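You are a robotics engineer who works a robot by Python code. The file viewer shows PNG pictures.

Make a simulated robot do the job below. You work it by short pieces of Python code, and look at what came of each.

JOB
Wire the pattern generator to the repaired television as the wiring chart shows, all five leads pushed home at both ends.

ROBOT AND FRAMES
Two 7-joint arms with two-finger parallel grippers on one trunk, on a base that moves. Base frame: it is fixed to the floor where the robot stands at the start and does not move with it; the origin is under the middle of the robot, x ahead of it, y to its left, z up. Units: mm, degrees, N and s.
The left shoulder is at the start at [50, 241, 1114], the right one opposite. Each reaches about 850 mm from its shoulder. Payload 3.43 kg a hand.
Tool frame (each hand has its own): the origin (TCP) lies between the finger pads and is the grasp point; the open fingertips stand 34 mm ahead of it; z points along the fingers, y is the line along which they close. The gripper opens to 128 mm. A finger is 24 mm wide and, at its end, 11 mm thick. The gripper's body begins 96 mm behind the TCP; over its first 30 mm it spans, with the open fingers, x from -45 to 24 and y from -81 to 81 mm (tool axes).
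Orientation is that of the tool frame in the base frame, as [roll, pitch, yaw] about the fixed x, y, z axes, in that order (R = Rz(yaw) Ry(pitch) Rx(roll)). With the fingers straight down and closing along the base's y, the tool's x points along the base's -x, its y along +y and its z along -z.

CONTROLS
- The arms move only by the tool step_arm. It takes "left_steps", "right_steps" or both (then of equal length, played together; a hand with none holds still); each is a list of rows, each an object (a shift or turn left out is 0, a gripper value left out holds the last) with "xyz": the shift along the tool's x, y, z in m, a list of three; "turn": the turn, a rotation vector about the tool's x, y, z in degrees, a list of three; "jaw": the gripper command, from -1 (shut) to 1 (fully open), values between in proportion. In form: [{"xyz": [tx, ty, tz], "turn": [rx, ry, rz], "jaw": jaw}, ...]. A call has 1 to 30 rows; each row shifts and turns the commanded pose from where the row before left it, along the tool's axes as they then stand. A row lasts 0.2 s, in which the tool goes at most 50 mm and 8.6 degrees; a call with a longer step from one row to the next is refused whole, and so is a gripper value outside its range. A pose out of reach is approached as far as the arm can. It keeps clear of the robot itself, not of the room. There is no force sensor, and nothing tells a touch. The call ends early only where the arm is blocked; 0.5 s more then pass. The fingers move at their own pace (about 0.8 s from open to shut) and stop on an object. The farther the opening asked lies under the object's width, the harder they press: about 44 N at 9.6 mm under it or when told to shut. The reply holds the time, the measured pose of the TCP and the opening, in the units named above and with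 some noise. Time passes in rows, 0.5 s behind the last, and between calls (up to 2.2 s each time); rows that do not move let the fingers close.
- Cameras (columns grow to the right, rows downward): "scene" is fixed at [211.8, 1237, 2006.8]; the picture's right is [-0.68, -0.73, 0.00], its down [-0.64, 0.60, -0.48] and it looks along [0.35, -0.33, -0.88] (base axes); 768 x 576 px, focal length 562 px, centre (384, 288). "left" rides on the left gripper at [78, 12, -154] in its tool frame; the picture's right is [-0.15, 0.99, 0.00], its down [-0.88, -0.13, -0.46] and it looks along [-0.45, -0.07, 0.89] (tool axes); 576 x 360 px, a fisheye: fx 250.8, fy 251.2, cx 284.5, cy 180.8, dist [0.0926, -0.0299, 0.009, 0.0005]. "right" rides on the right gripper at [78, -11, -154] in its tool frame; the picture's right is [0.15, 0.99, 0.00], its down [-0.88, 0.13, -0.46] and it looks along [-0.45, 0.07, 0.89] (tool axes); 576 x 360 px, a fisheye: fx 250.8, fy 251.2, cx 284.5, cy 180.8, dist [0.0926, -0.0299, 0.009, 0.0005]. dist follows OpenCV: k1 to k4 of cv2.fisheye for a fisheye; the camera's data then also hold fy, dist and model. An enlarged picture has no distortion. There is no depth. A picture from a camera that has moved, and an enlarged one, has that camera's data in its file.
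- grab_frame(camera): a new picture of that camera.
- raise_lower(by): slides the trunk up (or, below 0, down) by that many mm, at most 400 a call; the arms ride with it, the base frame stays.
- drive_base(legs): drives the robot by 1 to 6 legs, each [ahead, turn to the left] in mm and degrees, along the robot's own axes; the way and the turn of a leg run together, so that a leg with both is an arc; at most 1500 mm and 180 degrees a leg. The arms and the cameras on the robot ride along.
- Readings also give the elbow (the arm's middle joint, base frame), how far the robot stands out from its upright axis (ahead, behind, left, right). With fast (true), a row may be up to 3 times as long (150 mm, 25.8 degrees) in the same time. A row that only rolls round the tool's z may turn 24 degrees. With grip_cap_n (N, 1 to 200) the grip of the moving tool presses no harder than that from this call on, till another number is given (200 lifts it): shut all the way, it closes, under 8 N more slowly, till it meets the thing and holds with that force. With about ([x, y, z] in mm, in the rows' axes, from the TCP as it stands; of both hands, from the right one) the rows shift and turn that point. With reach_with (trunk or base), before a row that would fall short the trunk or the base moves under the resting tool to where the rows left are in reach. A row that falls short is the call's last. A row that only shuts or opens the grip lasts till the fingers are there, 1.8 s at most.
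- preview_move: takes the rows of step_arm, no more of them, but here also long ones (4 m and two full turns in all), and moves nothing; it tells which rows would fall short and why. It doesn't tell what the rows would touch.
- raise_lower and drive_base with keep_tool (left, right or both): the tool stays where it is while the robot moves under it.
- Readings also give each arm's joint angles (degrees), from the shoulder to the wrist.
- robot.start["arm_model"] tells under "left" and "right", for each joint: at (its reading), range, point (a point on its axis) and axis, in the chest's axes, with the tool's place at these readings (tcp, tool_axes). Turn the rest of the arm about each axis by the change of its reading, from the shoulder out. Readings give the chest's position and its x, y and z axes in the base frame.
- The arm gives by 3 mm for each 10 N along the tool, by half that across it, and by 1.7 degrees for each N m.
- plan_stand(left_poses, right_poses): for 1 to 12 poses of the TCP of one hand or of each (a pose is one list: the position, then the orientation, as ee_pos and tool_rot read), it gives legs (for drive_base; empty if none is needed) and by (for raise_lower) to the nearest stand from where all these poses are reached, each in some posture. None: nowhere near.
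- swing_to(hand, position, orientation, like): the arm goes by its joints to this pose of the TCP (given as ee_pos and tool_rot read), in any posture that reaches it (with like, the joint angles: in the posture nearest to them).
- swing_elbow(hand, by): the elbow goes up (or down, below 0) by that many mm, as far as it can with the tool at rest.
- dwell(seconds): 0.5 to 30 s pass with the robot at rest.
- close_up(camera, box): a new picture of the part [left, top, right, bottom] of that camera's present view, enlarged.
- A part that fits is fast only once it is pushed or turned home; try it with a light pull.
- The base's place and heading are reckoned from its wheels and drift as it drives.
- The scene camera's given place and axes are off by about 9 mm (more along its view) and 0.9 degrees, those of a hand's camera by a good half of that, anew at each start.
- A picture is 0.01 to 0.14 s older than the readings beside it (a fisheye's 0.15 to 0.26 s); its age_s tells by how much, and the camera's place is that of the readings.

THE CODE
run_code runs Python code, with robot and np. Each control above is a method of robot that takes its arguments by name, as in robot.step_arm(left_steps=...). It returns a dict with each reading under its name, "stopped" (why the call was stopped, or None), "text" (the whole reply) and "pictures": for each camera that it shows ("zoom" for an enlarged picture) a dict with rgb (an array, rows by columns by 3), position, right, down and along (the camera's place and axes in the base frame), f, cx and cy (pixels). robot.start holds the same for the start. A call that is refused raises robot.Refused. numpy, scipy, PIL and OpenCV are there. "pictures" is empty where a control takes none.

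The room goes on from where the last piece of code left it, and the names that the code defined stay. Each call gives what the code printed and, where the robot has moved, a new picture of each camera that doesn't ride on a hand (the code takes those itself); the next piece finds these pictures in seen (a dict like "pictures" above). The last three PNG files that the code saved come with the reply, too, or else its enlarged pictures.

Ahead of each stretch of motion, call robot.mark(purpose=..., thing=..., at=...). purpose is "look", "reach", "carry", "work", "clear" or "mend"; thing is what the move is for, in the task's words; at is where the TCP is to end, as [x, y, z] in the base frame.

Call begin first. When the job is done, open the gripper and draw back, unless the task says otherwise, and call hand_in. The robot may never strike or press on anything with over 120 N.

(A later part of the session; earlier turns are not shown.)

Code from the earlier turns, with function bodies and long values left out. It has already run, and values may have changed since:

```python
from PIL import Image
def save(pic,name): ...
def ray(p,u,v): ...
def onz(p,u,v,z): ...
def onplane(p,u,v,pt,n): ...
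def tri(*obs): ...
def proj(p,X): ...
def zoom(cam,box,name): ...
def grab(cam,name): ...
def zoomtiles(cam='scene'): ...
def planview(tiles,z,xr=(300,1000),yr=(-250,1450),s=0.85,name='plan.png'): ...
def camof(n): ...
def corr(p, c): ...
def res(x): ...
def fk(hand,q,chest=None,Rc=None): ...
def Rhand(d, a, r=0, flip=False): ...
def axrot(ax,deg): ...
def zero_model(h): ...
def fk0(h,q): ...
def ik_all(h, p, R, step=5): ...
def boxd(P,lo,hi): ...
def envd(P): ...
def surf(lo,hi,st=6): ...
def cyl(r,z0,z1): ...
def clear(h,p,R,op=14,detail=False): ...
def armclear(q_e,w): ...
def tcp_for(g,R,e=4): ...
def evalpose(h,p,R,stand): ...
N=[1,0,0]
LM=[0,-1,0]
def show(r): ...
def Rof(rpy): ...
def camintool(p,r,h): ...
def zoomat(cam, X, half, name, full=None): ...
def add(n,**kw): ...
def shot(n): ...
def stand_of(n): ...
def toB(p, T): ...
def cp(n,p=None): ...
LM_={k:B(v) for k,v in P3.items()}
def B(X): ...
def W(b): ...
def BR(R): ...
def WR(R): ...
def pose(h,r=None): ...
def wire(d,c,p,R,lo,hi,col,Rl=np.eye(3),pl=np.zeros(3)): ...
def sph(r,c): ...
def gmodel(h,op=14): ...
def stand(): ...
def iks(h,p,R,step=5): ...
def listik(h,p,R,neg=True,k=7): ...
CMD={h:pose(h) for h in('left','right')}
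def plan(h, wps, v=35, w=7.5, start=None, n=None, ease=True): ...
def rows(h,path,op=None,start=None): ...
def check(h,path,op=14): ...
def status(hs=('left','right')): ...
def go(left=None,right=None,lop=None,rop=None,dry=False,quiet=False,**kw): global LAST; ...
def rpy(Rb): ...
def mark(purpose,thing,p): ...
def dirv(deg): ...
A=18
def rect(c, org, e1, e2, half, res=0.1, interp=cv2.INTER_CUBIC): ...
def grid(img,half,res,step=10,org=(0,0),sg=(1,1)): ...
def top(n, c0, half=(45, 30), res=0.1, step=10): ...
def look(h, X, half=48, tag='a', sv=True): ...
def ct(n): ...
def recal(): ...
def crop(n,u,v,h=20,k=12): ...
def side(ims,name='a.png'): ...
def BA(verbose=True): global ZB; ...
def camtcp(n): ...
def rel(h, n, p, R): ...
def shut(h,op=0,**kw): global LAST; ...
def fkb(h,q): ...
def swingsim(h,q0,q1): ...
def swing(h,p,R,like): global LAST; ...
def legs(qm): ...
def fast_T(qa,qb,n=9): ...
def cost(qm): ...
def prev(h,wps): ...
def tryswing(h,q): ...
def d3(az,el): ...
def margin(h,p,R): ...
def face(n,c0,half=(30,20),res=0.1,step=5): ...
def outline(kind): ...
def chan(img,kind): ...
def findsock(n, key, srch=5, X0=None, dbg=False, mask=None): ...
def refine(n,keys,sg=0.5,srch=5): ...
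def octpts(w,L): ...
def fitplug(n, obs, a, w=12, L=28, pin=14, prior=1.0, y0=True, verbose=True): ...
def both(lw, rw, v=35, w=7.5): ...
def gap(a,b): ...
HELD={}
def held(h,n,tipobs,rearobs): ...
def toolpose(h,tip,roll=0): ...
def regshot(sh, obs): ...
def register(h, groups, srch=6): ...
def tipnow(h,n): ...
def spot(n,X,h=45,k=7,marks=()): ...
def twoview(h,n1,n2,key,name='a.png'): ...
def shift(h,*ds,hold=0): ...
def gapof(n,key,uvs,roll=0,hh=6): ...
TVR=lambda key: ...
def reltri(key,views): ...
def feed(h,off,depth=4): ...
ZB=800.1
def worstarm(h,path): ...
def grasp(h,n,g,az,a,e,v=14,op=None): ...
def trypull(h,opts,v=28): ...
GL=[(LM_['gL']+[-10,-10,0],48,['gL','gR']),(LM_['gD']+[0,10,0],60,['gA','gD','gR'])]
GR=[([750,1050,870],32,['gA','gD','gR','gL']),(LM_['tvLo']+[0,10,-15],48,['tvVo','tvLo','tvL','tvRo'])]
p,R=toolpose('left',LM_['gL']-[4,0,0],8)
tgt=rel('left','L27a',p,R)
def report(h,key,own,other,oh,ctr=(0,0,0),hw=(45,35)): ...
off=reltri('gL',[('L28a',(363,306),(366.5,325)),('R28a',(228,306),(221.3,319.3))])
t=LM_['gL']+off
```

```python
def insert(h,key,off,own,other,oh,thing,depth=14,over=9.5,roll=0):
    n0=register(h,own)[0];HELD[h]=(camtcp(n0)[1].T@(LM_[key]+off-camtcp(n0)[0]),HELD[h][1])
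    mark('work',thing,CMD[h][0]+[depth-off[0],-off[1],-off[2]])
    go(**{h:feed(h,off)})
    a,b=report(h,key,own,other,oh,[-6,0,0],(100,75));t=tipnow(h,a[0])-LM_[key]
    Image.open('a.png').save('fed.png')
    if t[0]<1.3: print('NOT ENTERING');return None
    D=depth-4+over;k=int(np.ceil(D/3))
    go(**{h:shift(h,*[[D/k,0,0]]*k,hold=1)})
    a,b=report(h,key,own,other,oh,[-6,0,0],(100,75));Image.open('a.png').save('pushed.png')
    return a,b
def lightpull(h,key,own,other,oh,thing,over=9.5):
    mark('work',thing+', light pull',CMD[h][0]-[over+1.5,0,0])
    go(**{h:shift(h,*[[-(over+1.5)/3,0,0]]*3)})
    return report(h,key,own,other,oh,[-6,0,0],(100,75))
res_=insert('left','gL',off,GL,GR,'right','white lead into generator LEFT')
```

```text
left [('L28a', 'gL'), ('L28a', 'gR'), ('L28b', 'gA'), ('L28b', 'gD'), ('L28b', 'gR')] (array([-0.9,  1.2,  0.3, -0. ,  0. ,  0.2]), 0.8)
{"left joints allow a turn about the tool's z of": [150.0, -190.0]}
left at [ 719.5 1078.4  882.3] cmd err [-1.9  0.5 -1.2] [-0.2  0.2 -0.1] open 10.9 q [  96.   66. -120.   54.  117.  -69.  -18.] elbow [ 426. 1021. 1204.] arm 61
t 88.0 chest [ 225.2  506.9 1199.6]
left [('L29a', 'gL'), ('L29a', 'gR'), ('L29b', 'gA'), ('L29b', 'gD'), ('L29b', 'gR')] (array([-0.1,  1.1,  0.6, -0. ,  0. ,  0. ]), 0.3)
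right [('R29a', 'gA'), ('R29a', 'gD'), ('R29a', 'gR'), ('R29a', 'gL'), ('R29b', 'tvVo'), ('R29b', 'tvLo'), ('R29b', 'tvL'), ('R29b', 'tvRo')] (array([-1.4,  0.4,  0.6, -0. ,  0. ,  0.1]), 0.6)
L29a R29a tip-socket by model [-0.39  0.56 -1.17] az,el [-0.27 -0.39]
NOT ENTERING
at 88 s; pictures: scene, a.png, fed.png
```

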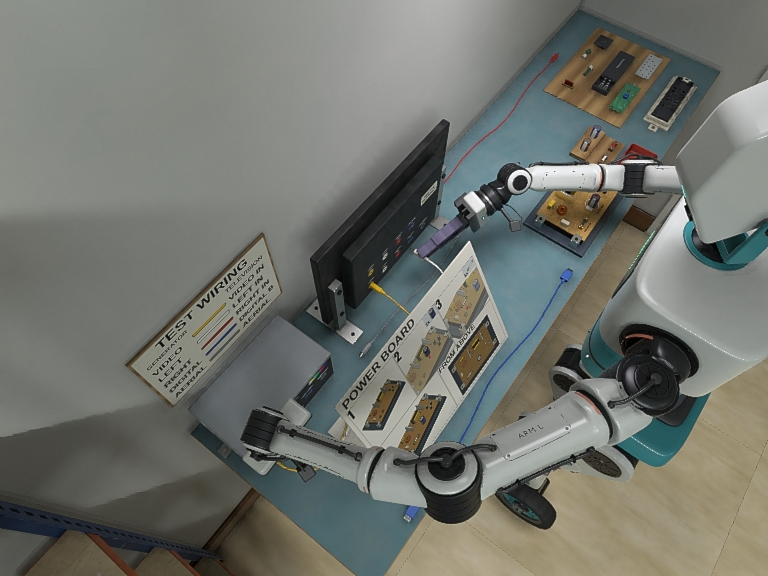

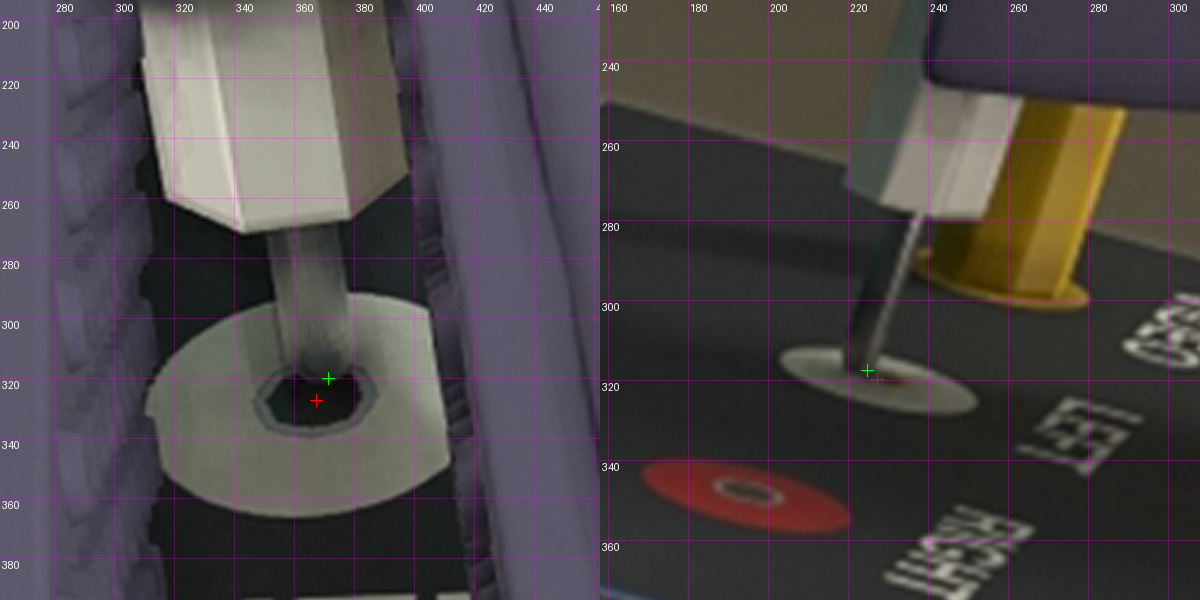

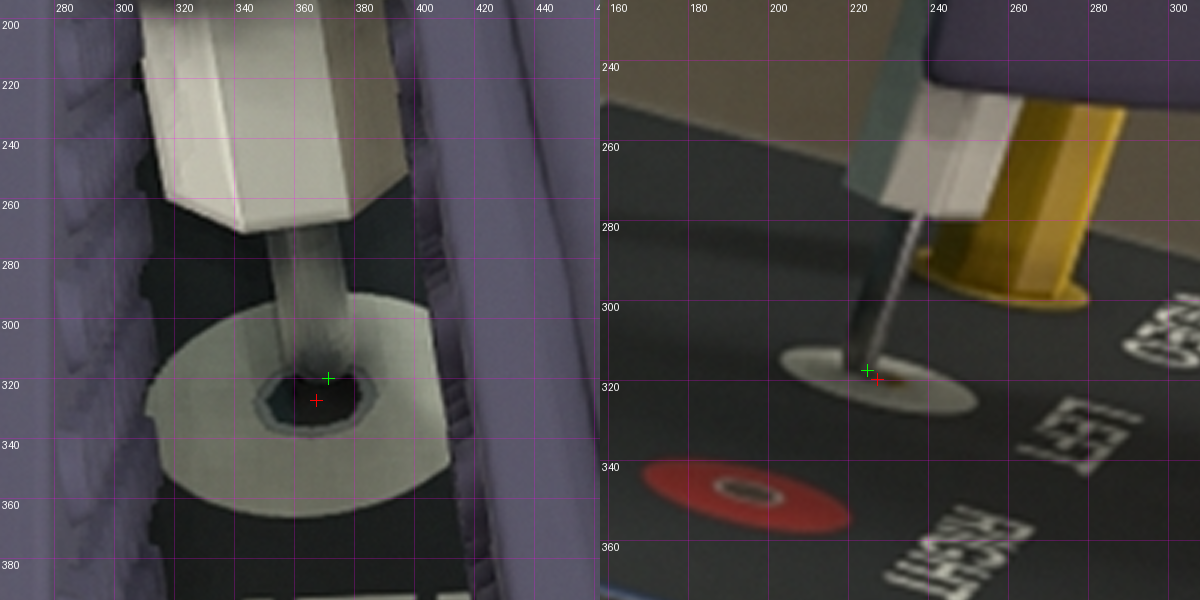

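```python
off=reltri('gL',[('L29a',(368.5,318),(366,327)),('R29a',(223,317.7),(227.3,320))])
mark('mend','white lead into generator LEFT',CMD['left'][0]+[-5,-0.3,1.5])
go(left=shift('left',[-5,0,0],[0,-0.3,1.5],hold=2))
a,b=report('left','gL',GL,GR,'right',[-2,0,0])
```

```text
tip - socket [-0.27  0.27 -1.71] [0.0, 0.0]
{"left joints allow a turn about the tool's z of": [150.0, -190.0]}
left at [ 717.1 1078.1  884. ] cmd err [ 0.7  0.5 -1. ] [-0.3 -0.1 -0.1] open 10.9 q [  96.   67. -120.   56.  116.  -68.  -17.] elbow [ 423. 1026. 1203.] arm 63
t 88.9 chest [ 225.8  507.1 1199.6]
left [('L30a', 'gL'), ('L30a', 'gR'), ('L30b', 'gA'), ('L30b', 'gD'), ('L30b', 'gR')] (array([-1. ,  1.9,  1.5, -0. ,  0. ,  0.1]), 0.7)
right [('R30a', 'gA'), ('R30a', 'gD'), ('R30a', 'gR'), ('R30a', 'gL'), ('R30b', 'tvVo'), ('R30b', 'tvLo'), ('R30b', 'tvL'), ('R30b', 'tvRo')] (array([-1.4,  0.3,  0.5, -0. ,  0. ,  0.1]), 0.4)
L30a R30a tip-socket by model [-1.82 -0.7   0.52] az,el [-0.19  0.  ]
at 89 s; pictures: scene, a.png
```

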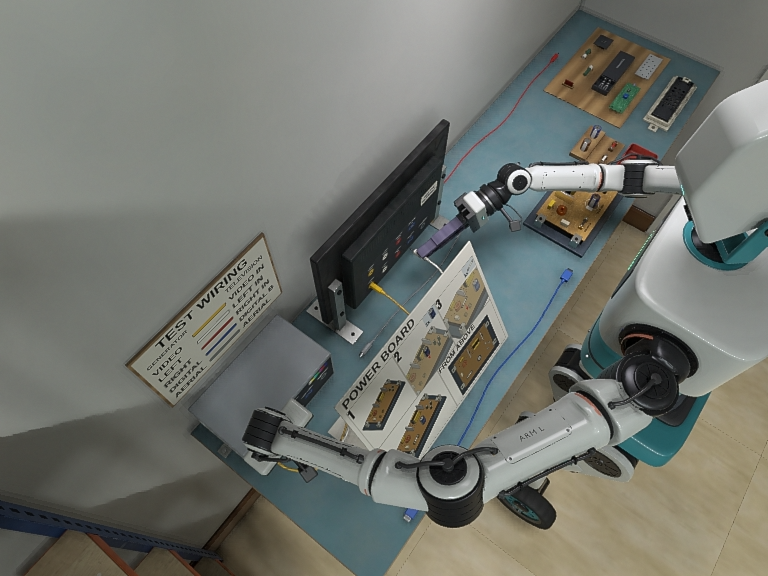

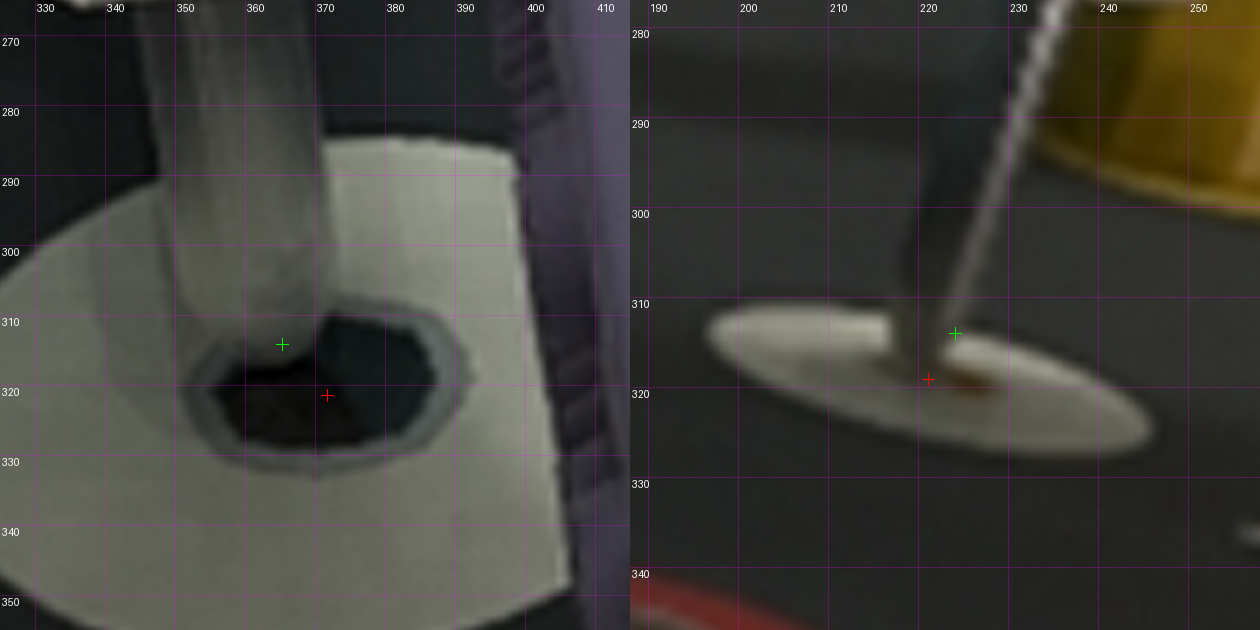

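```python
off=reltri('gL',[('L30a',(363,313),(371,320)),('R30a',(219.3,317),(221.3,319.3))])
def feed(h,off,depth=4):
    d=depth-off[0];d0=max(0,-off[0]-1.5);k=max(2,int(np.ceil((d-d0)/1.8)))
    return shift(h,[d0,-off[1],-off[2]],[0,0,0],*[[(d-d0)/k,0,0]]*k)
res_=insert('left','gL',off,GL,GR,'right','white lead into generator LEFT')
```

```text
tip - socket [-0.75 -1.15 -0.75] [0.0, 0.0]
left [('L30a', 'gL'), ('L30a', 'gR'), ('L30b', 'gA'), ('L30b', 'gD'), ('L30b', 'gR')] (array([-1. ,  1.9,  1.6, -0. ,  0. ,  0.1]), 0.7)
{"left joints allow a turn about the tool's z of": [150.0, -190.0]}
left at [ 722.4 1078.   884.6] cmd err [ 1.2 -0.8 -1.2] [-0.3 -0.1 -0.2] open 10.9 q [  96.   66. -120.   54.  117.  -69.  -18.] elbow [ 425. 1021. 1200.] arm 62
t 90.2 chest [ 225.6  507.  1199.6]
left [('L31a', 'gL'), ('L31a', 'gR'), ('L31b', 'gA'), ('L31b', 'gD'), ('L31b', 'gR')] (array([-1.2,  0.9, -0.4, -0. , -0.1,  0. ]), 0.6)
right [('R31a', 'gA'), ('R31a', 'gD'), ('R31a', 'gR'), ('R31a', 'gL'), ('R31b', 'tvVo'), ('R31b', 'tvLo'), ('R31b', 'tvL'), ('R31b', 'tvRo')] (array([-1.3,  0.2,  0.5, -0. ,  0. ,  0.1]), 0.4)
L31a R31a tip-socket by model [ 2.31 -0.07 -0.1 ] az,el [-0.27 -0.04]
{"left joints allow a turn about the tool's z of": [150.0, -190.0]}
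left at [ 733.4 1078.7  885.6] cmd err [-7.2 -0.1 -0.2] [-0.5  1.  -0.3] open 10.9 q [  92.   62. -118.   46.  120.  -72.  -21.] elbow [ 451. 1007. 1200.] arm 60
t 91.8 chest [ 222.9  505.3 1201.3]
left [('L32a', 'gR'), ('L32b', 'gA'), ('L32b', 'gD'), ('L32b', 'gR')] (array([-1. ,  0.4,  0.2, -0. , -0. ,  0. ]), 0.5)
right [('R32a', 'gA'), ('R32a', 'gD'), ('R32a', 'gR'), ('R32b', 'tvVo'), ('R32b', 'tvLo'), ('R32b', 'tvL'), ('R32b', 'tvRo')] (array([-1.3,  0.2,  1.2, -0.1,  0. ,  0.1]), 0.6)
L32a R32a tip-socket by model [14.26 -0.13 -0.56] az,el [-0.47 -1.1 ]
at 92 s; pictures: scene, fed.png, a.png, pushed.png
```

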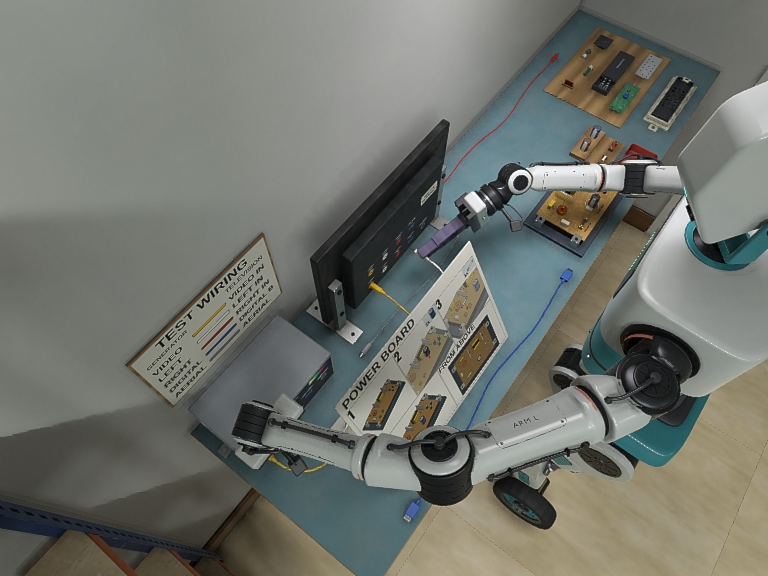

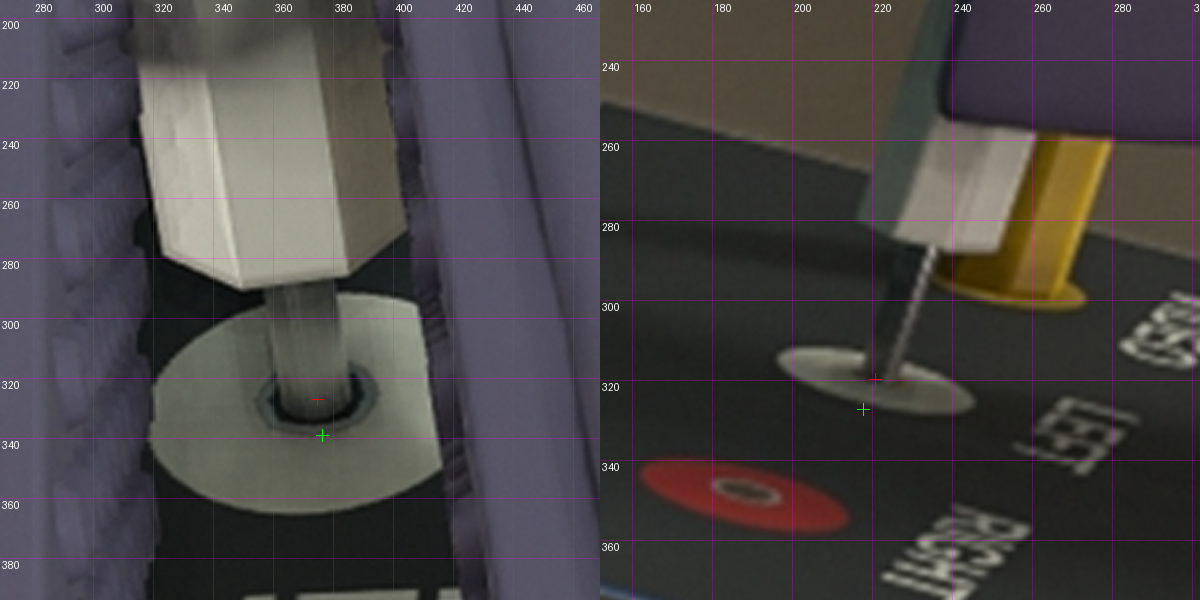

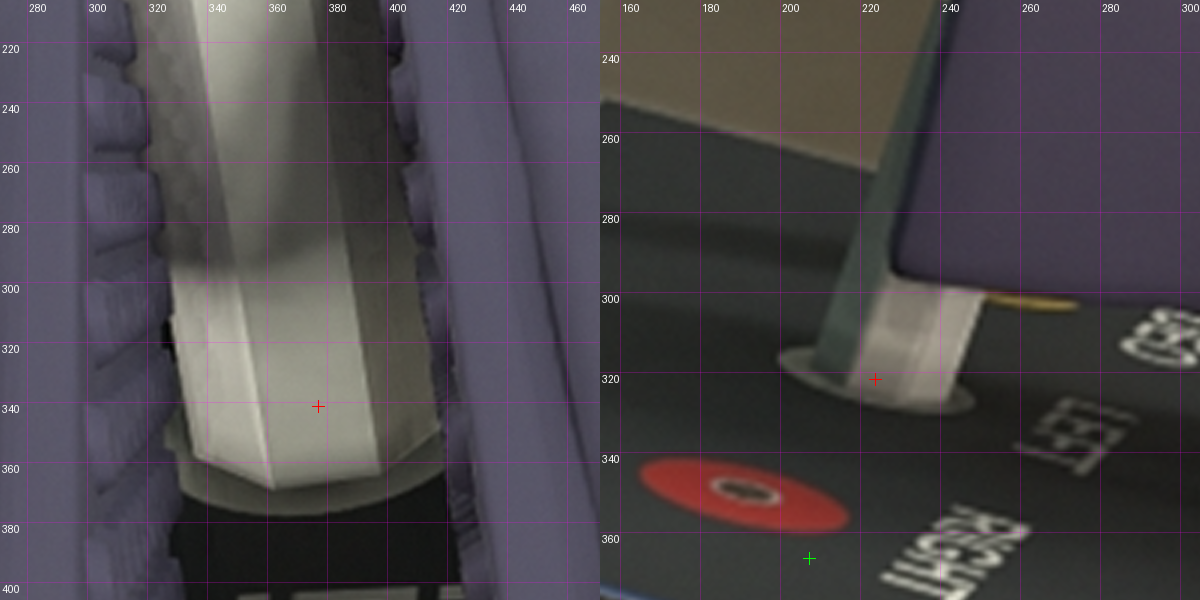

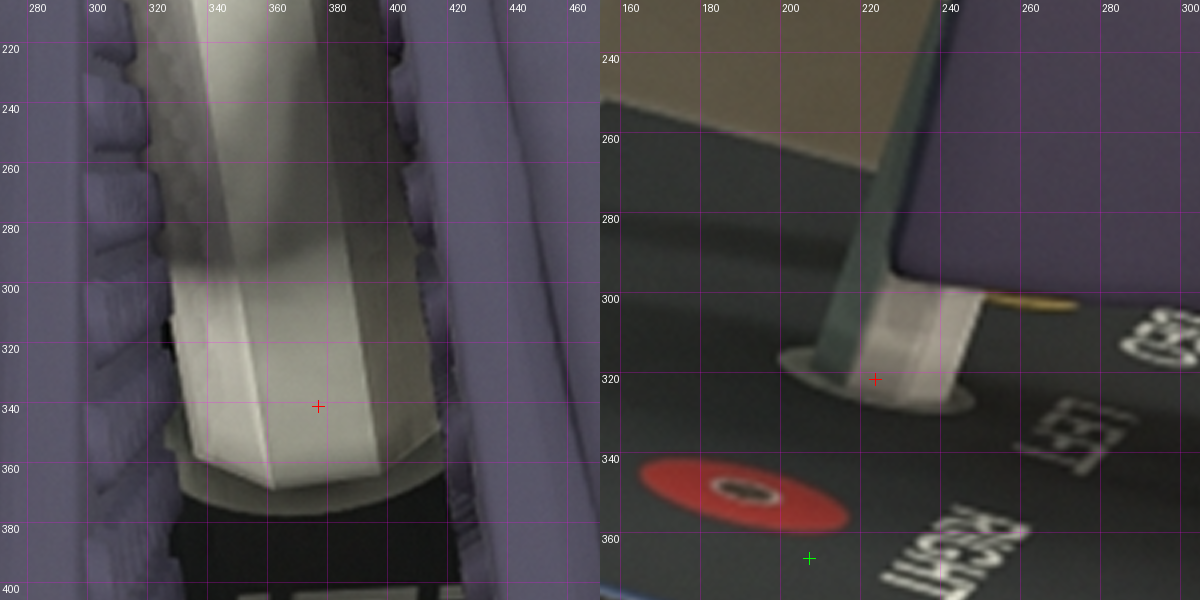

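```python
print('gap',gapof('L32a','gL',[(362,369),(397,364)],8))
a,b=lightpull('left','gL',GL,GR,'right','white lead in generator LEFT')
```

```text
gap [-0.11, -0.06]
{"left joints allow a turn about the tool's z of": [150.0, -190.0]}
left at [ 733.  1079.4  883.9] cmd err [ 3.4  0.6 -1.9] [-0.2 -0.4 -0.1] open 10.9 q [  94.   64. -118.   50.  118.  -69.  -19.] elbow [ 432. 1014. 1201.] arm 60
t 92.8 chest [ 225.4  506.3 1199.6]
left [('L33a', 'gR'), ('L33b', 'gA'), ('L33b', 'gD'), ('L33b', 'gR')] (array([-0.4,  1. , -1. , -0. , -0.1,  0. ]), 0.4)
right [('R33a', 'gA'), ('R33a', 'gD'), ('R33a', 'gR'), ('R33b', 'tvVo'), ('R33b', 'tvLo'), ('R33b', 'tvL'), ('R33b', 'tvRo')] (array([-1.1,  0.1,  1.2, -0.1, -0. ,  0. ]), 2.2)
L33a R33a tip-socket by model [13.88  0.05  0.21] az,el [-0.23  0.14]
at 93 s; pictures: scene, a.png
```

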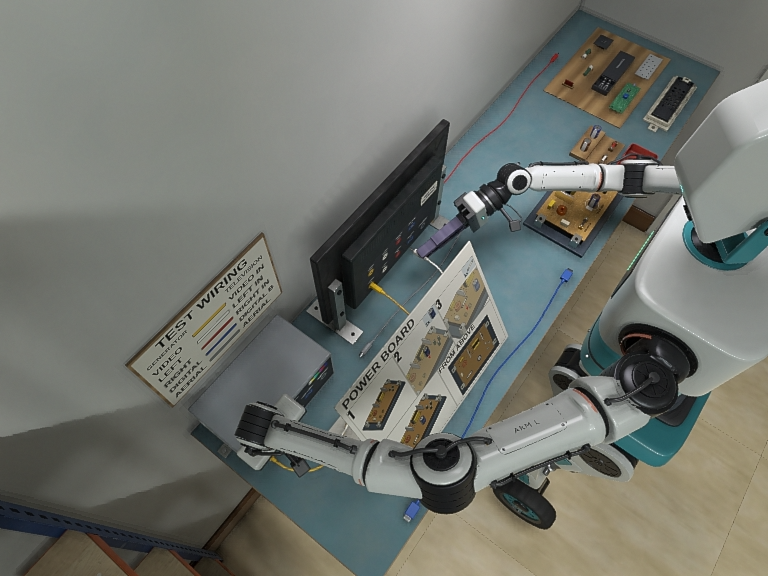

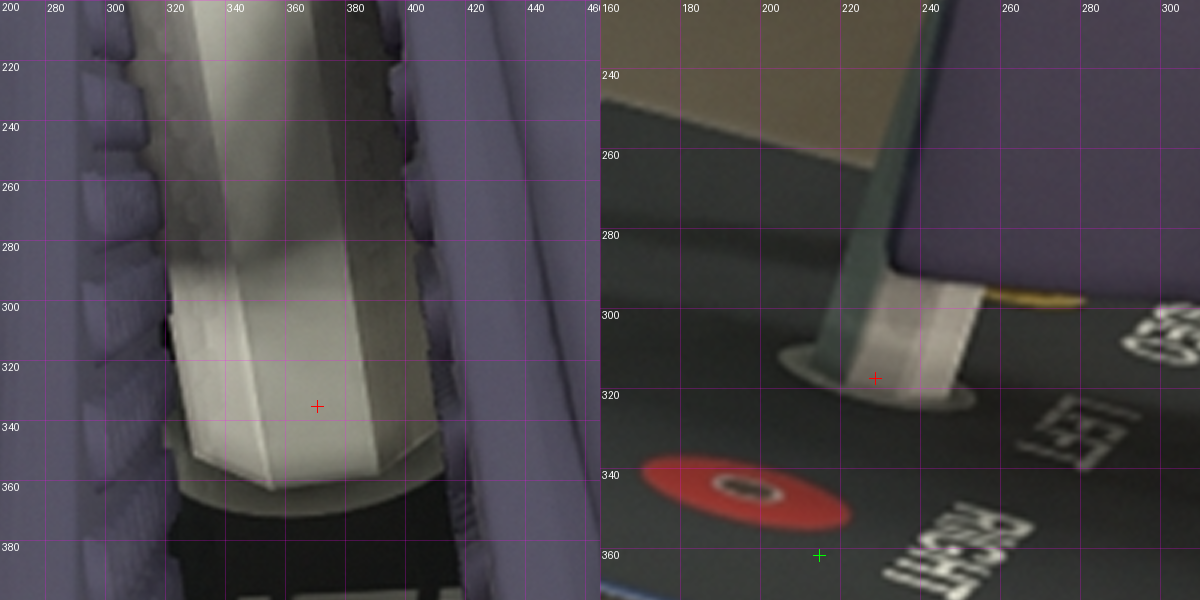

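```python
mark('clear','white lead in generator LEFT',CMD['left'][0]+[-5,15,140])
shut('left',24)
p,R=CMD['left'];lp=plan('left',[(p-40*R[:,2],R),(p+[-5,15,150],R)],v=22)
nr=register('right',[(LM_['tvLo']+[0,10,-15],48,['tvVo','tvLo','tvL','tvRo']),([750,1050,870],32,['gA','gD','gR'])])
p,R=toolpose('right',LM_['tvL']-[3.5,0,0],-65);tgt=rel('right',nr[0],p,R)
rp=plan('right',[(tgt[0]+[-7,-10,0],tgt[1]),tgt],v=16);rp+=[rp[-1]]*2
print(check('right',rp),check('left',lp,24))
mark('carry','white lead to television LEFT IN',p)
go(lp,rp)
TVR=lambda key,keys:[(LM_[key]+[-8,0,0],48,[key]),(LM_[key]+[0,0,50],60,keys)]
TL=TVR('tvL',['tvVo','tvLo','tvRo'])
a,b=report('right','tvL',TL,None,'scene',[-3,0,0],(35,35))
```

```text
left at [ 731.1 1078.6  884. ] cmd err [ 1.4 -0.2 -1.8] [-0.2 -0.4 -0.1] open 24.7 q [  94.   64. -118.   51.  118.  -69.  -19.] elbow [ 436. 1017. 1202.] arm 61
t 93.5 chest [ 226.9  506.8 1199.9]
right [('R34a', 'tvVo'), ('R34a', 'tvLo'), ('R34a', 'tvL'), ('R34a', 'tvRo'), ('R34b', 'gA'), ('R34b', 'gD'), ('R34b', 'gR')] (array([-1.4,  0.3,  1.5, -0.1, -0. ,  0. ]), 2.8)
((24.1, 'finger', 'tvbox', 6), np.float64(70.2)) ((16.6, 'finger', 'gen', 0), np.float64(57.9))
{"left joints allow a turn about the tool's z of": [150.0, -190.0], "right joints allow a turn about the tool's z of": [140.0, -220.0]}
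left at [ 726.2 1094.4 1033.5] cmd err [ 1.5  0.7 -2.3] [-0.3 -0.4 -0.1] open 24.7 q [ 113.   65. -115.   48.  109.  -90.  -17.] elbow [ 424. 1019. 1246.] arm 167
right at [754.9 632.3 907.2] cmd err [ 0.1 -0.8 -0.3] [-0.1  0.  -0.3] open 10.6 q [ 41.  12. -55.  82.  72. -38.  47.] elbow [477. 212. 975.] arm 50
t 96.0 chest [ 227.   506.8 1199.7]
right [('R35a', 'tvL'), ('R35b', 'tvVo'), ('R35b', 'tvLo')] (array([-1.2,  0.3,  0.9,  0. , -0.1, -0.1]), 1.8)
R35a S35a tip-socket by model [-3.36 -1.05 -0.88] az,el [-0.2  -0.07]
at 96 s; pictures: scene, a.png
```

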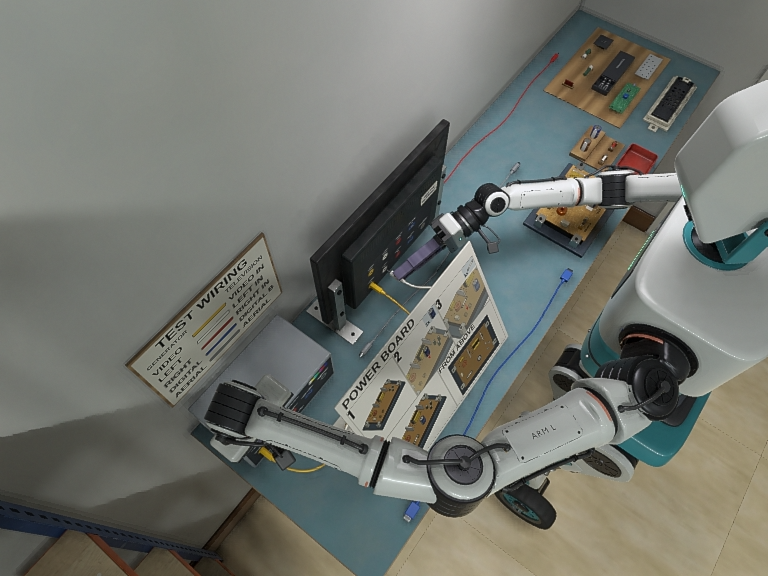

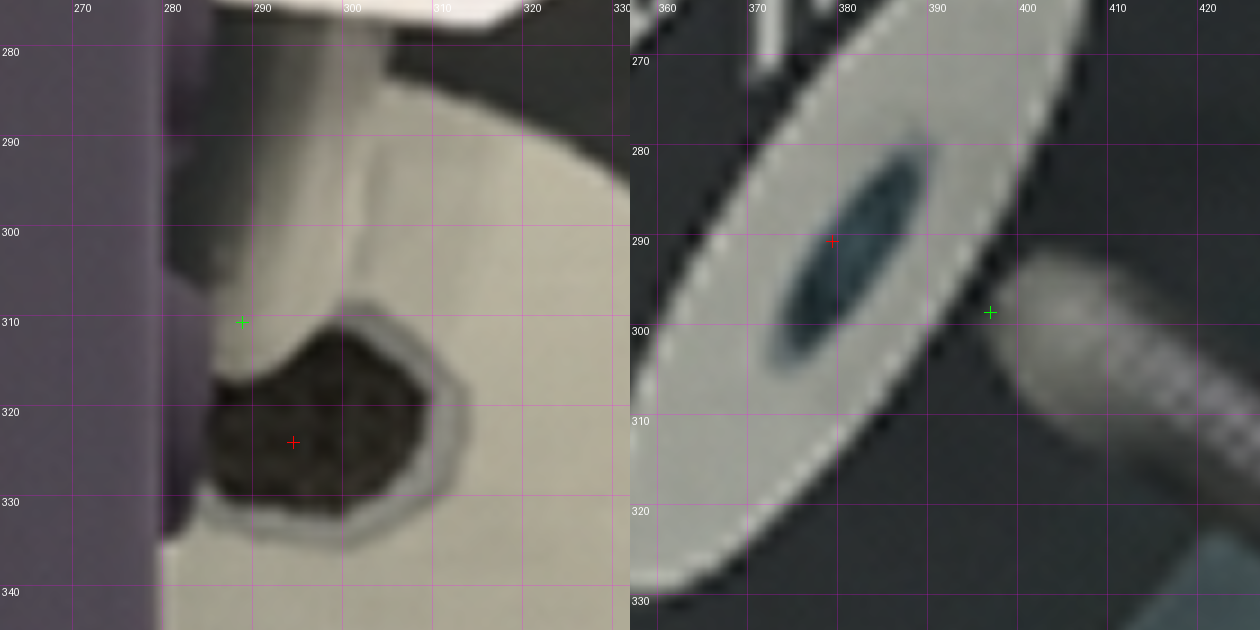

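```python
off=reltri('tvL',[('R35a',(288.7,312),(295,321.5)),('S35a',(399.5,298),(381.5,292.5))])
res_=insert('right','tvL',off,TL,None,'scene','white lead into television LEFT IN')
```

```text
tip - socket [-3.11 -1.49 -0.74] [0.1, 0.1]
right [('R35a', 'tvL'), ('R35b', 'tvVo'), ('R35b', 'tvLo')] (array([-1.1,  0.3,  0.8,  0. , -0.1, -0.1]), 1.6)
{"right joints allow a turn about the tool's z of": [140.0, -220.0]}
right at [762.2 633.1 908.4] cmd err [ 0.4 -1.4  0.2] [-0.   0.2 -0. ] open 10.6 q [ 41.  12. -55.  80.  73. -38.  45.] elbow [481. 212. 979.] arm 54
t 97.5 chest [ 226.9  506.8 1199.7]
right [('R36a', 'tvL'), ('R36b', 'tvVo'), ('R36b', 'tvLo')] (array([-0.4,  1.1,  0.2, -0.1, -0. ,  0. ]), 0.4)
R36a S36a tip-socket by model [ 2.56 -0.2   0.27] az,el [-0.13 -0.25]
{"right joints allow a turn about the tool's z of": [150.0, -210.0]}
right at [773.9 632.5 907.8] cmd err [-7.5 -2.1 -0.4] [-0.2  0.6  0.8] open 10.6 q [ 43.  10. -54.  76.  77. -40.  40.] elbow [486. 221. 980.] arm 51
t 99.1 chest [ 224.3  506.5 1199.8]
right [('R37b', 'tvVo'), ('R37b', 'tvLo')] (array([-2.4,  1.6,  0.7, -0.1, -0.1,  0. ]), 0.4)
R37a S37a tip-socket by model [14.35  0.5   0.04] az,el [ 0.82 -0.57]
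at 99 s; pictures: scene, fed.png, a.png, pushed.png
```

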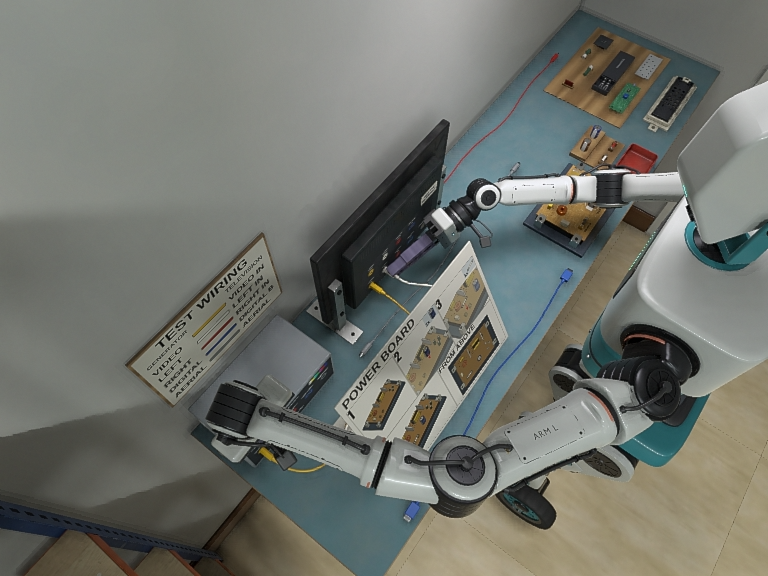

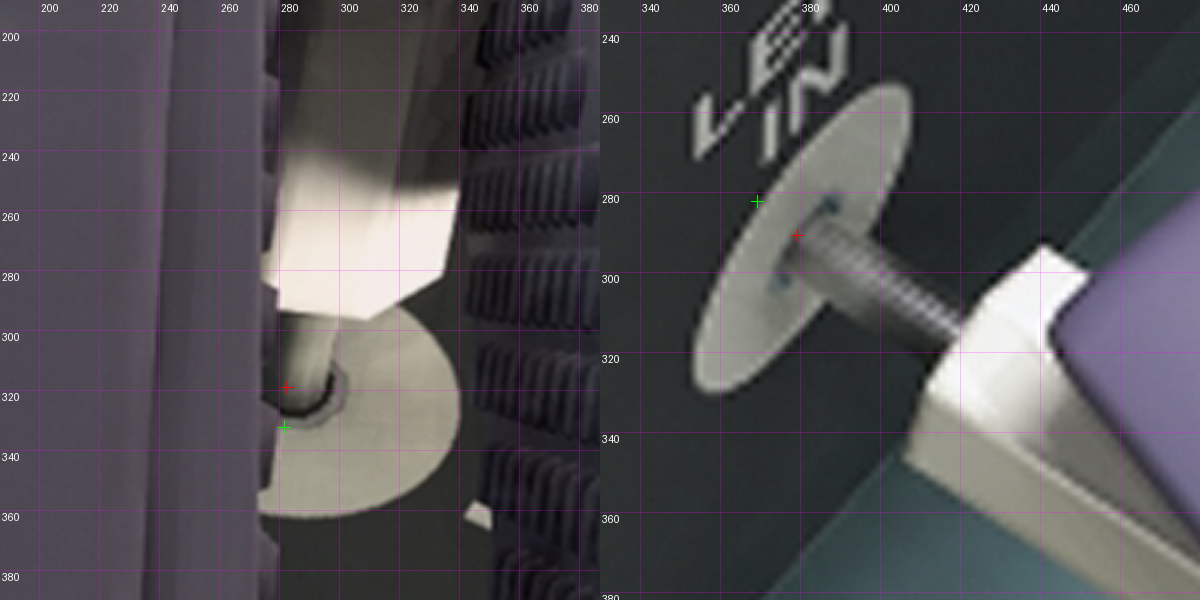

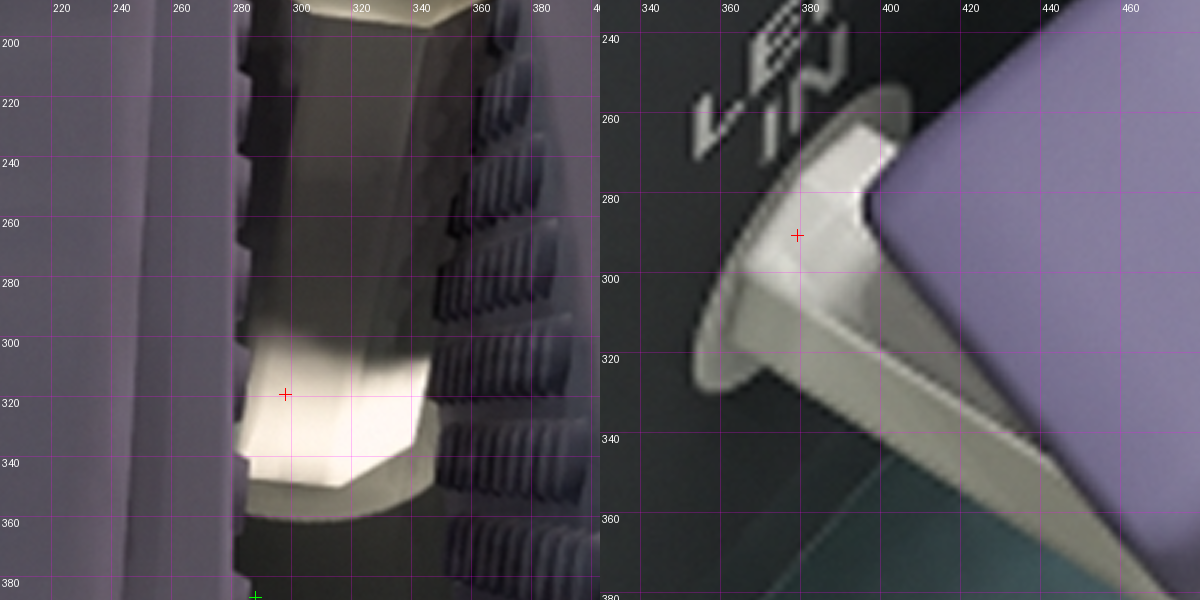

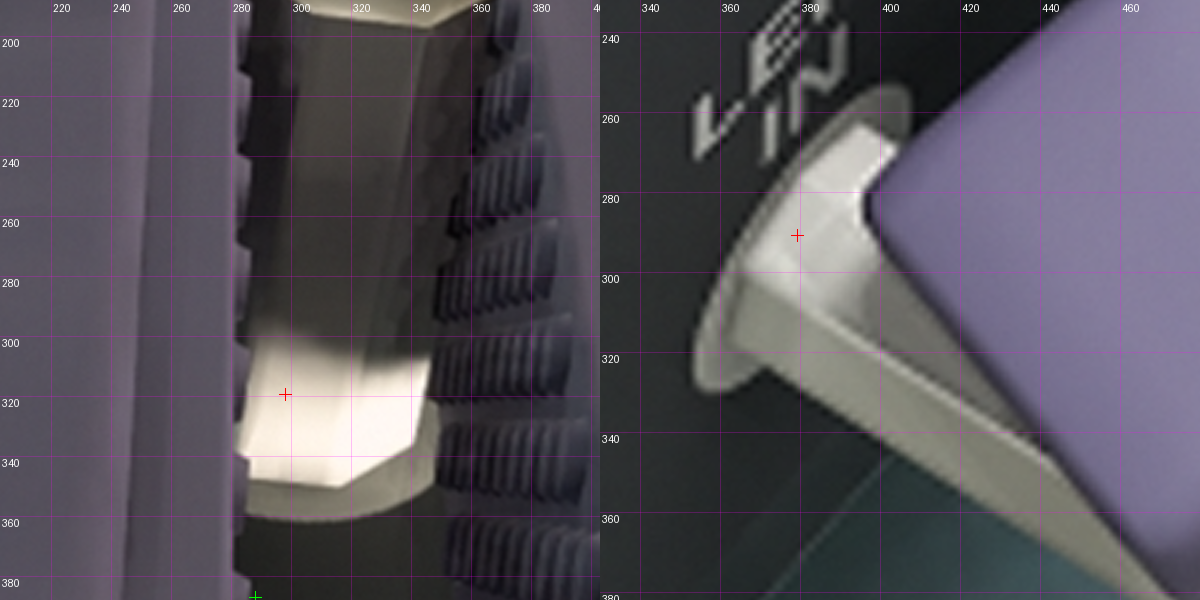

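```python
print('gap',gapof('S37a','tvL',[(379-2,276-1.8)],2.5,6.49))
a,b=lightpull('right','tvL',TL,None,'scene','white lead in television LEFT IN')
n=look('left',[710,830,ZB],80,'a');print(n)
```

```text
gap [-0.33]
{"right joints allow a turn about the tool's z of": [140.0, -220.0]}
right at [772.7 634.5 908.5] cmd err [ 2.4 -0.1  0.3] [ 0.  -0.  -0.3] open 10.6 q [ 42.  11. -54.  78.  74. -38.  43.] elbow [488. 221. 980.] arm 55
t 100.0 chest [ 226.4  505.5 1200.2]
right [('R38b', 'tvVo'), ('R38b', 'tvLo')] (array([-2.1,  0.9,  0. , -0. , -0.1,  0. ]), 0.3)
R38a S38a tip-socket by model [13.38 -0.71  0.13] az,el [-0.23 -0.07]
L38a
at 100 s; pictures: scene, a.png, L38a.png
```

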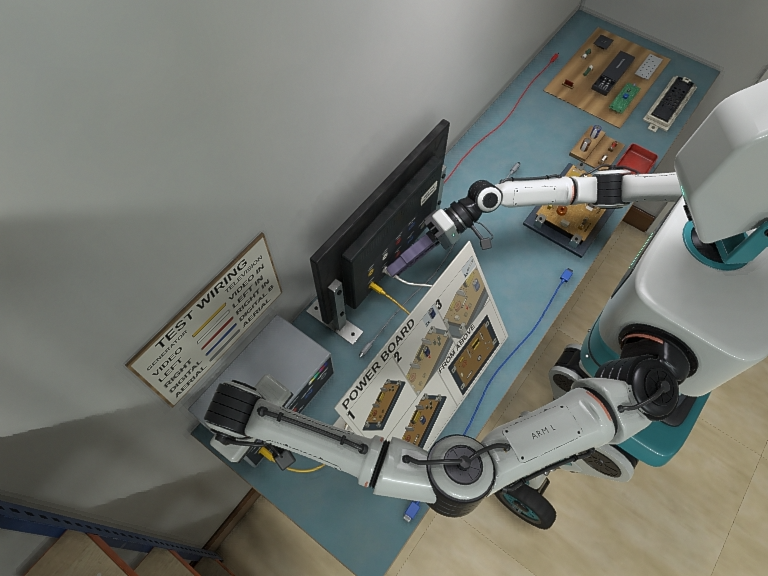

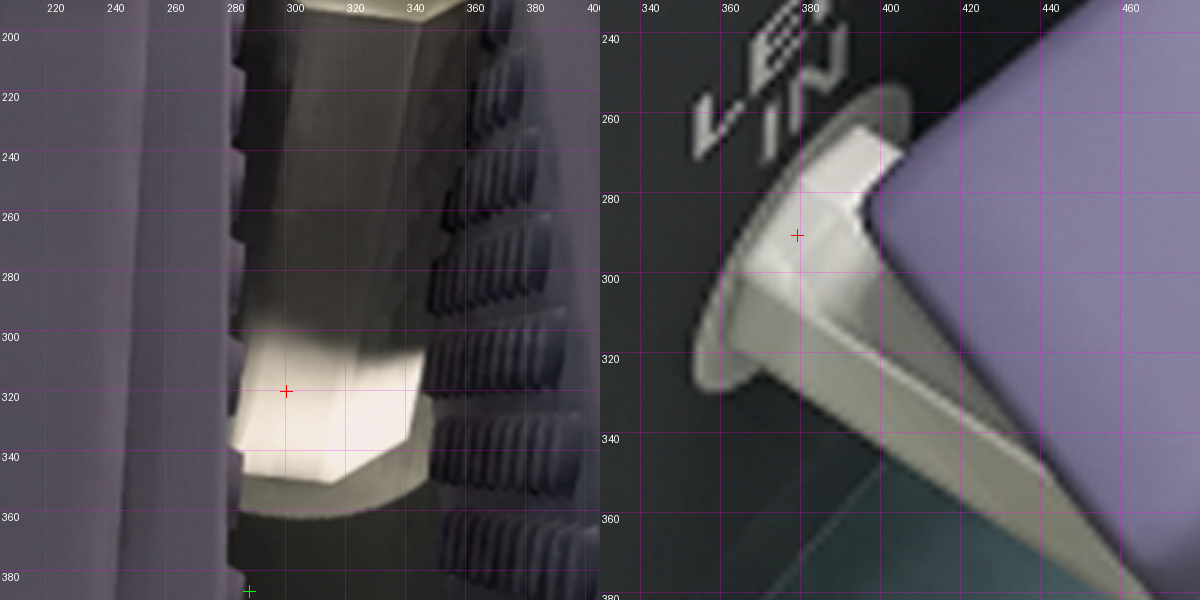

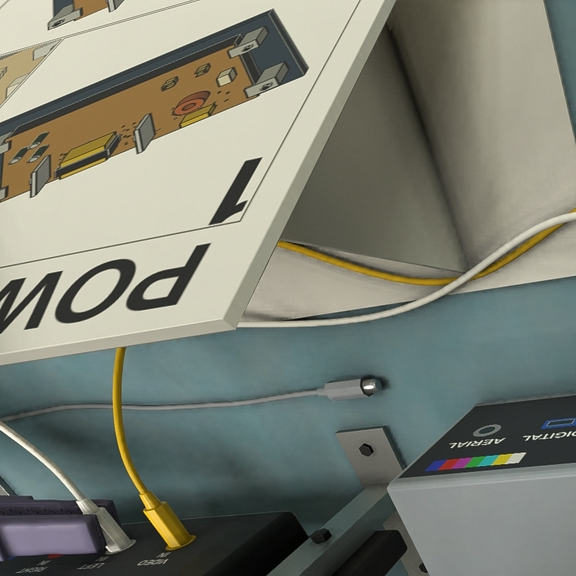

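```python
mark('clear','white lead in television LEFT IN',CMD['right'][0]-150*CMD['right'][1][:,2])
shut('right',26)
p,R=CMD['right'];Rg=Rhand(LM,A);g=np.array([737.4,152,ZB+7]);pg=tcp_for(g,Rg,3)
pl,Rl=CMD['left']
Rw_=[(p-50*R[:,2],R),(np.array([735,460,975.]),Rhand(dirv(-5),A,-52)),(np.array([725,250,990.]),Rhand(dirv(-60),A,-15)),(pg-45*Rg[:,2],Rg)]
Lw=[(pl+[0,-5,10],Rl),(np.array([715,1000,1090.]),Rhand(dirv(15),8,5)),(np.array([705,760,1120.]),Rhand(dirv(55),10)),(np.array([690,590,1135.]),Rhand(dirv(75),14))]
a,b=both(Lw,Rw_,v=36);go(a,b,lop=60,rop=28,dry=True);print(worstarm('right',b))
mark('reach','grey lead, right plug',pg)
go(a,b,lop=60,rop=28)
n=look('right',g,48);print(n,camtcp(n)[0]);top(n,[737,152,ZB+7]).save('a.png')
for a_,r in((8,45),(12,45),(15,45),(15,50),(18,50),(12,50),(12,55),(15,55),(0,0),(-8,0)):
    R=Rhand(N,a_,r);print(a_,r,clear('left',tcp_for([726,929,854],R),R,16),clear('left',tcp_for([745,929,854],R),R,16)[0])
```

```text
right at [770.9 633.6 908.2] cmd err [ 0.6 -1.  -0. ] [ 0.  -0.  -0.3] open 25.8 q [ 42.  11. -54.  78.  74. -38.  43.] elbow [486. 221. 980.] arm 56
t 100.9 chest [ 225.9  505.4 1200.2]
left 21 rows; clearance ((25.7, 'finger', 'card', 13), np.float64(198.8))
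right 21 rows; clearance ((13.8, 'finger', 'tvbox', 0), np.float64(43.2))
every row is in reach
[(21, 67), (22, 104), (27, 139), (30, 171), (29, 192), (26, 202), (54, 202), (114, 190), (142, 158), (52, 129), (51, 123)]
{"left joints allow a turn about the tool's z of": [310.0, -50.0], "right joints allow a turn about the tool's z of": [50.0, -300.0]}
left at [ 692.   591.  1134.4] cmd err [ 2.   1.  -0.6] [0.1 0.2 0. ] open 59.6 q [ 129.   13. -112.   85.  119.  -94.  138.] elbow [ 523.  792. 1382.] arm 161
right at [737.  175.4 880.2] cmd err [-0.4 -0.1  0.8] [-0.3 -0.1 -0.1] open 27.4 q [  58.   38.  -59.   85.   50. -108.  125.] elbow [ 490.   83. 1076.] arm 122
t 105.6 chest [ 225.2  506.4 1199.4]
R39a [736.6 173.4 878.4]
8 45 [(22.1, 'finger', 'gen'), (22.4, 'body', 'gen'), (30.1, 'cam', 'card')] (3.1, 'finger', 'gen')
12 45 [(21.9, 'finger', 'gen'), (23.1, 'cam', 'card'), (27.9, 'body', 'gen')] (2.9, 'finger', 'gen')
15 45 [(18.2, 'cam', 'card'), (21.9, 'finger', 'gen'), (24.9, 'body', 'card')] (2.9, 'finger', 'gen')
15 50 [(21.9, 'finger', 'gen'), (27.0, 'body', 'gen'), (27.1, 'cam', 'card')] (2.9, 'finger', 'gen')
18 50 [(21.4, 'cam', 'card'), (21.7, 'body', 'card'), (21.9, 'finger', 'gen')] (2.9, 'finger', 'gen')
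12 50 [(20.3, 'body', 'gen'), (21.9, 'finger', 'gen'), (32.9, 'cam', 'card')] (2.9, 'finger', 'gen')
12 55 [(16.6, 'body', 'gen'), (21.9, 'finger', 'gen'), (37.8, 'body', 'card')] (0.4, 'body', 'gen')
15 55 [(21.9, 'finger', 'gen'), (24.1, 'body', 'gen'), (31.2, 'body', 'card')] (2.9, 'finger', 'gen')
0 0 [(-1.9, 'cam', 'card'), (17.6, 'cam', 'gus2'), (22.5, 'finger', 'gen')] (-1.9, 'cam', 'card')
-8 0 [(0.2, 'cam', 'card'), (14.1, 'finger', 'gen'), (44.8, 'cam', 'gus2')] (-4.2, 'finger', 'gen')
at 106 s; pictures: scene, R39a.png, a.png
```

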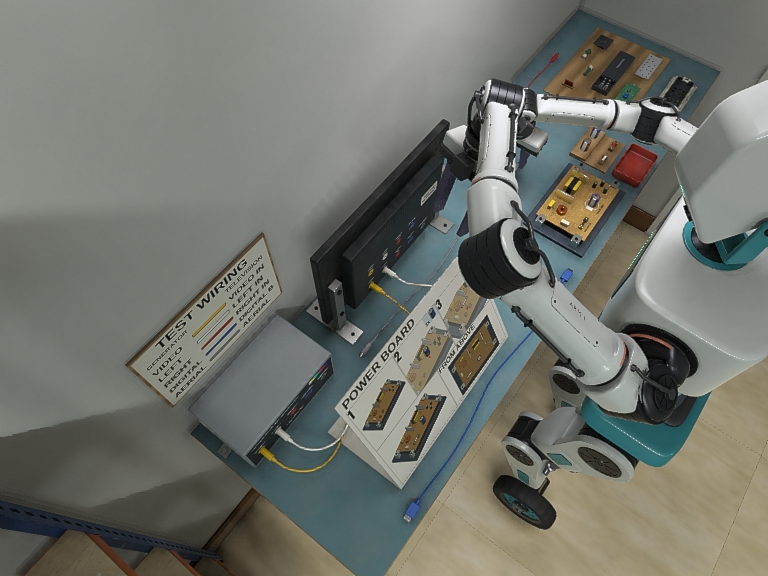

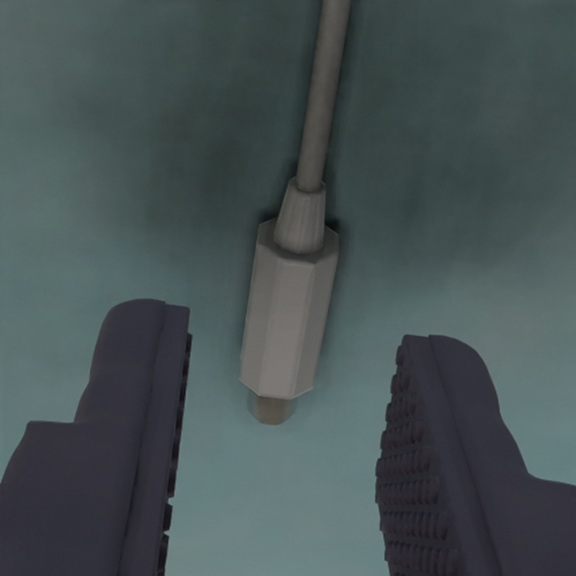

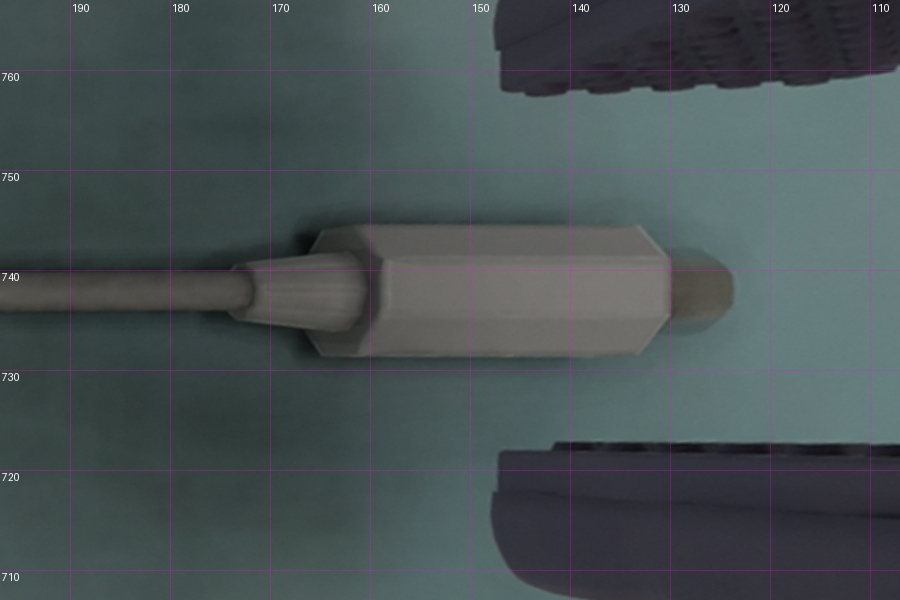

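```python
grasp('right','R39a',[737.9,152.5,ZB+6.5],-90,A,2.7)
shut('right')
path=trypull('right',[([556,-45,1148],-80,12,-15),([556,-45,1148],-75,20,-20),([556,-45,1148],-70,15,-25)])
mark('carry','grey lead, drawn out from behind the card',path[-1][0])
go(right=path)
n=look('left',[690,490,ZB],60);print(n)
top(n,[690,490,ZB+6.5],(110,70),0.22,20).save('a.png')
n=look('right',CMD['right'][0]+32*CMD['right'][1][:,2],40)
```

```text
target [738.7 164.3 836.4] [737.9 162.2 836.4]
{"right joints allow a turn about the tool's z of": [110.0, -300.0]}
right at [737.3 163.5 836.8] cmd err [-1.3 -0.8  0.4] [-0.  -0.1 -0.1] open 27.4 q [  56.   39.  -62.   82.   49. -101.  123.] elbow [ 482.   77. 1067.] arm 132
t 107.0 chest [ 225.2  506.3 1199. ]
right at [739.4 164.3 837.6] cmd err [ 0.7 -0.   1.2] [-0.1 -0.1 -0.1] open 11.9 q [  56.   39.  -62.   81.   49. -101.  123.] elbow [ 482.   80. 1065.] arm 130
t 107.5 chest [ 225.2  506.3 1199. ]
[556, -45, 1148] -80 12 -15 every row is in reach
{"right joints allow a turn about the tool's z of": [70.0, -270.0]}
right at [ 554.2  -44.7 1148.8] cmd err [-1.8  0.3  0.8] [-0.4 -0.1 -0.2] open 11.9 q [  74.  102.  -46.  124.   76. -102.   96.] elbow [ 218.  -40. 1227.] arm 380
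t 111.5 chest [ 225.4  506.2 1200. ]
L40a
at 112 s; pictures: scene, L40a.png, a.png, R40a.png
```

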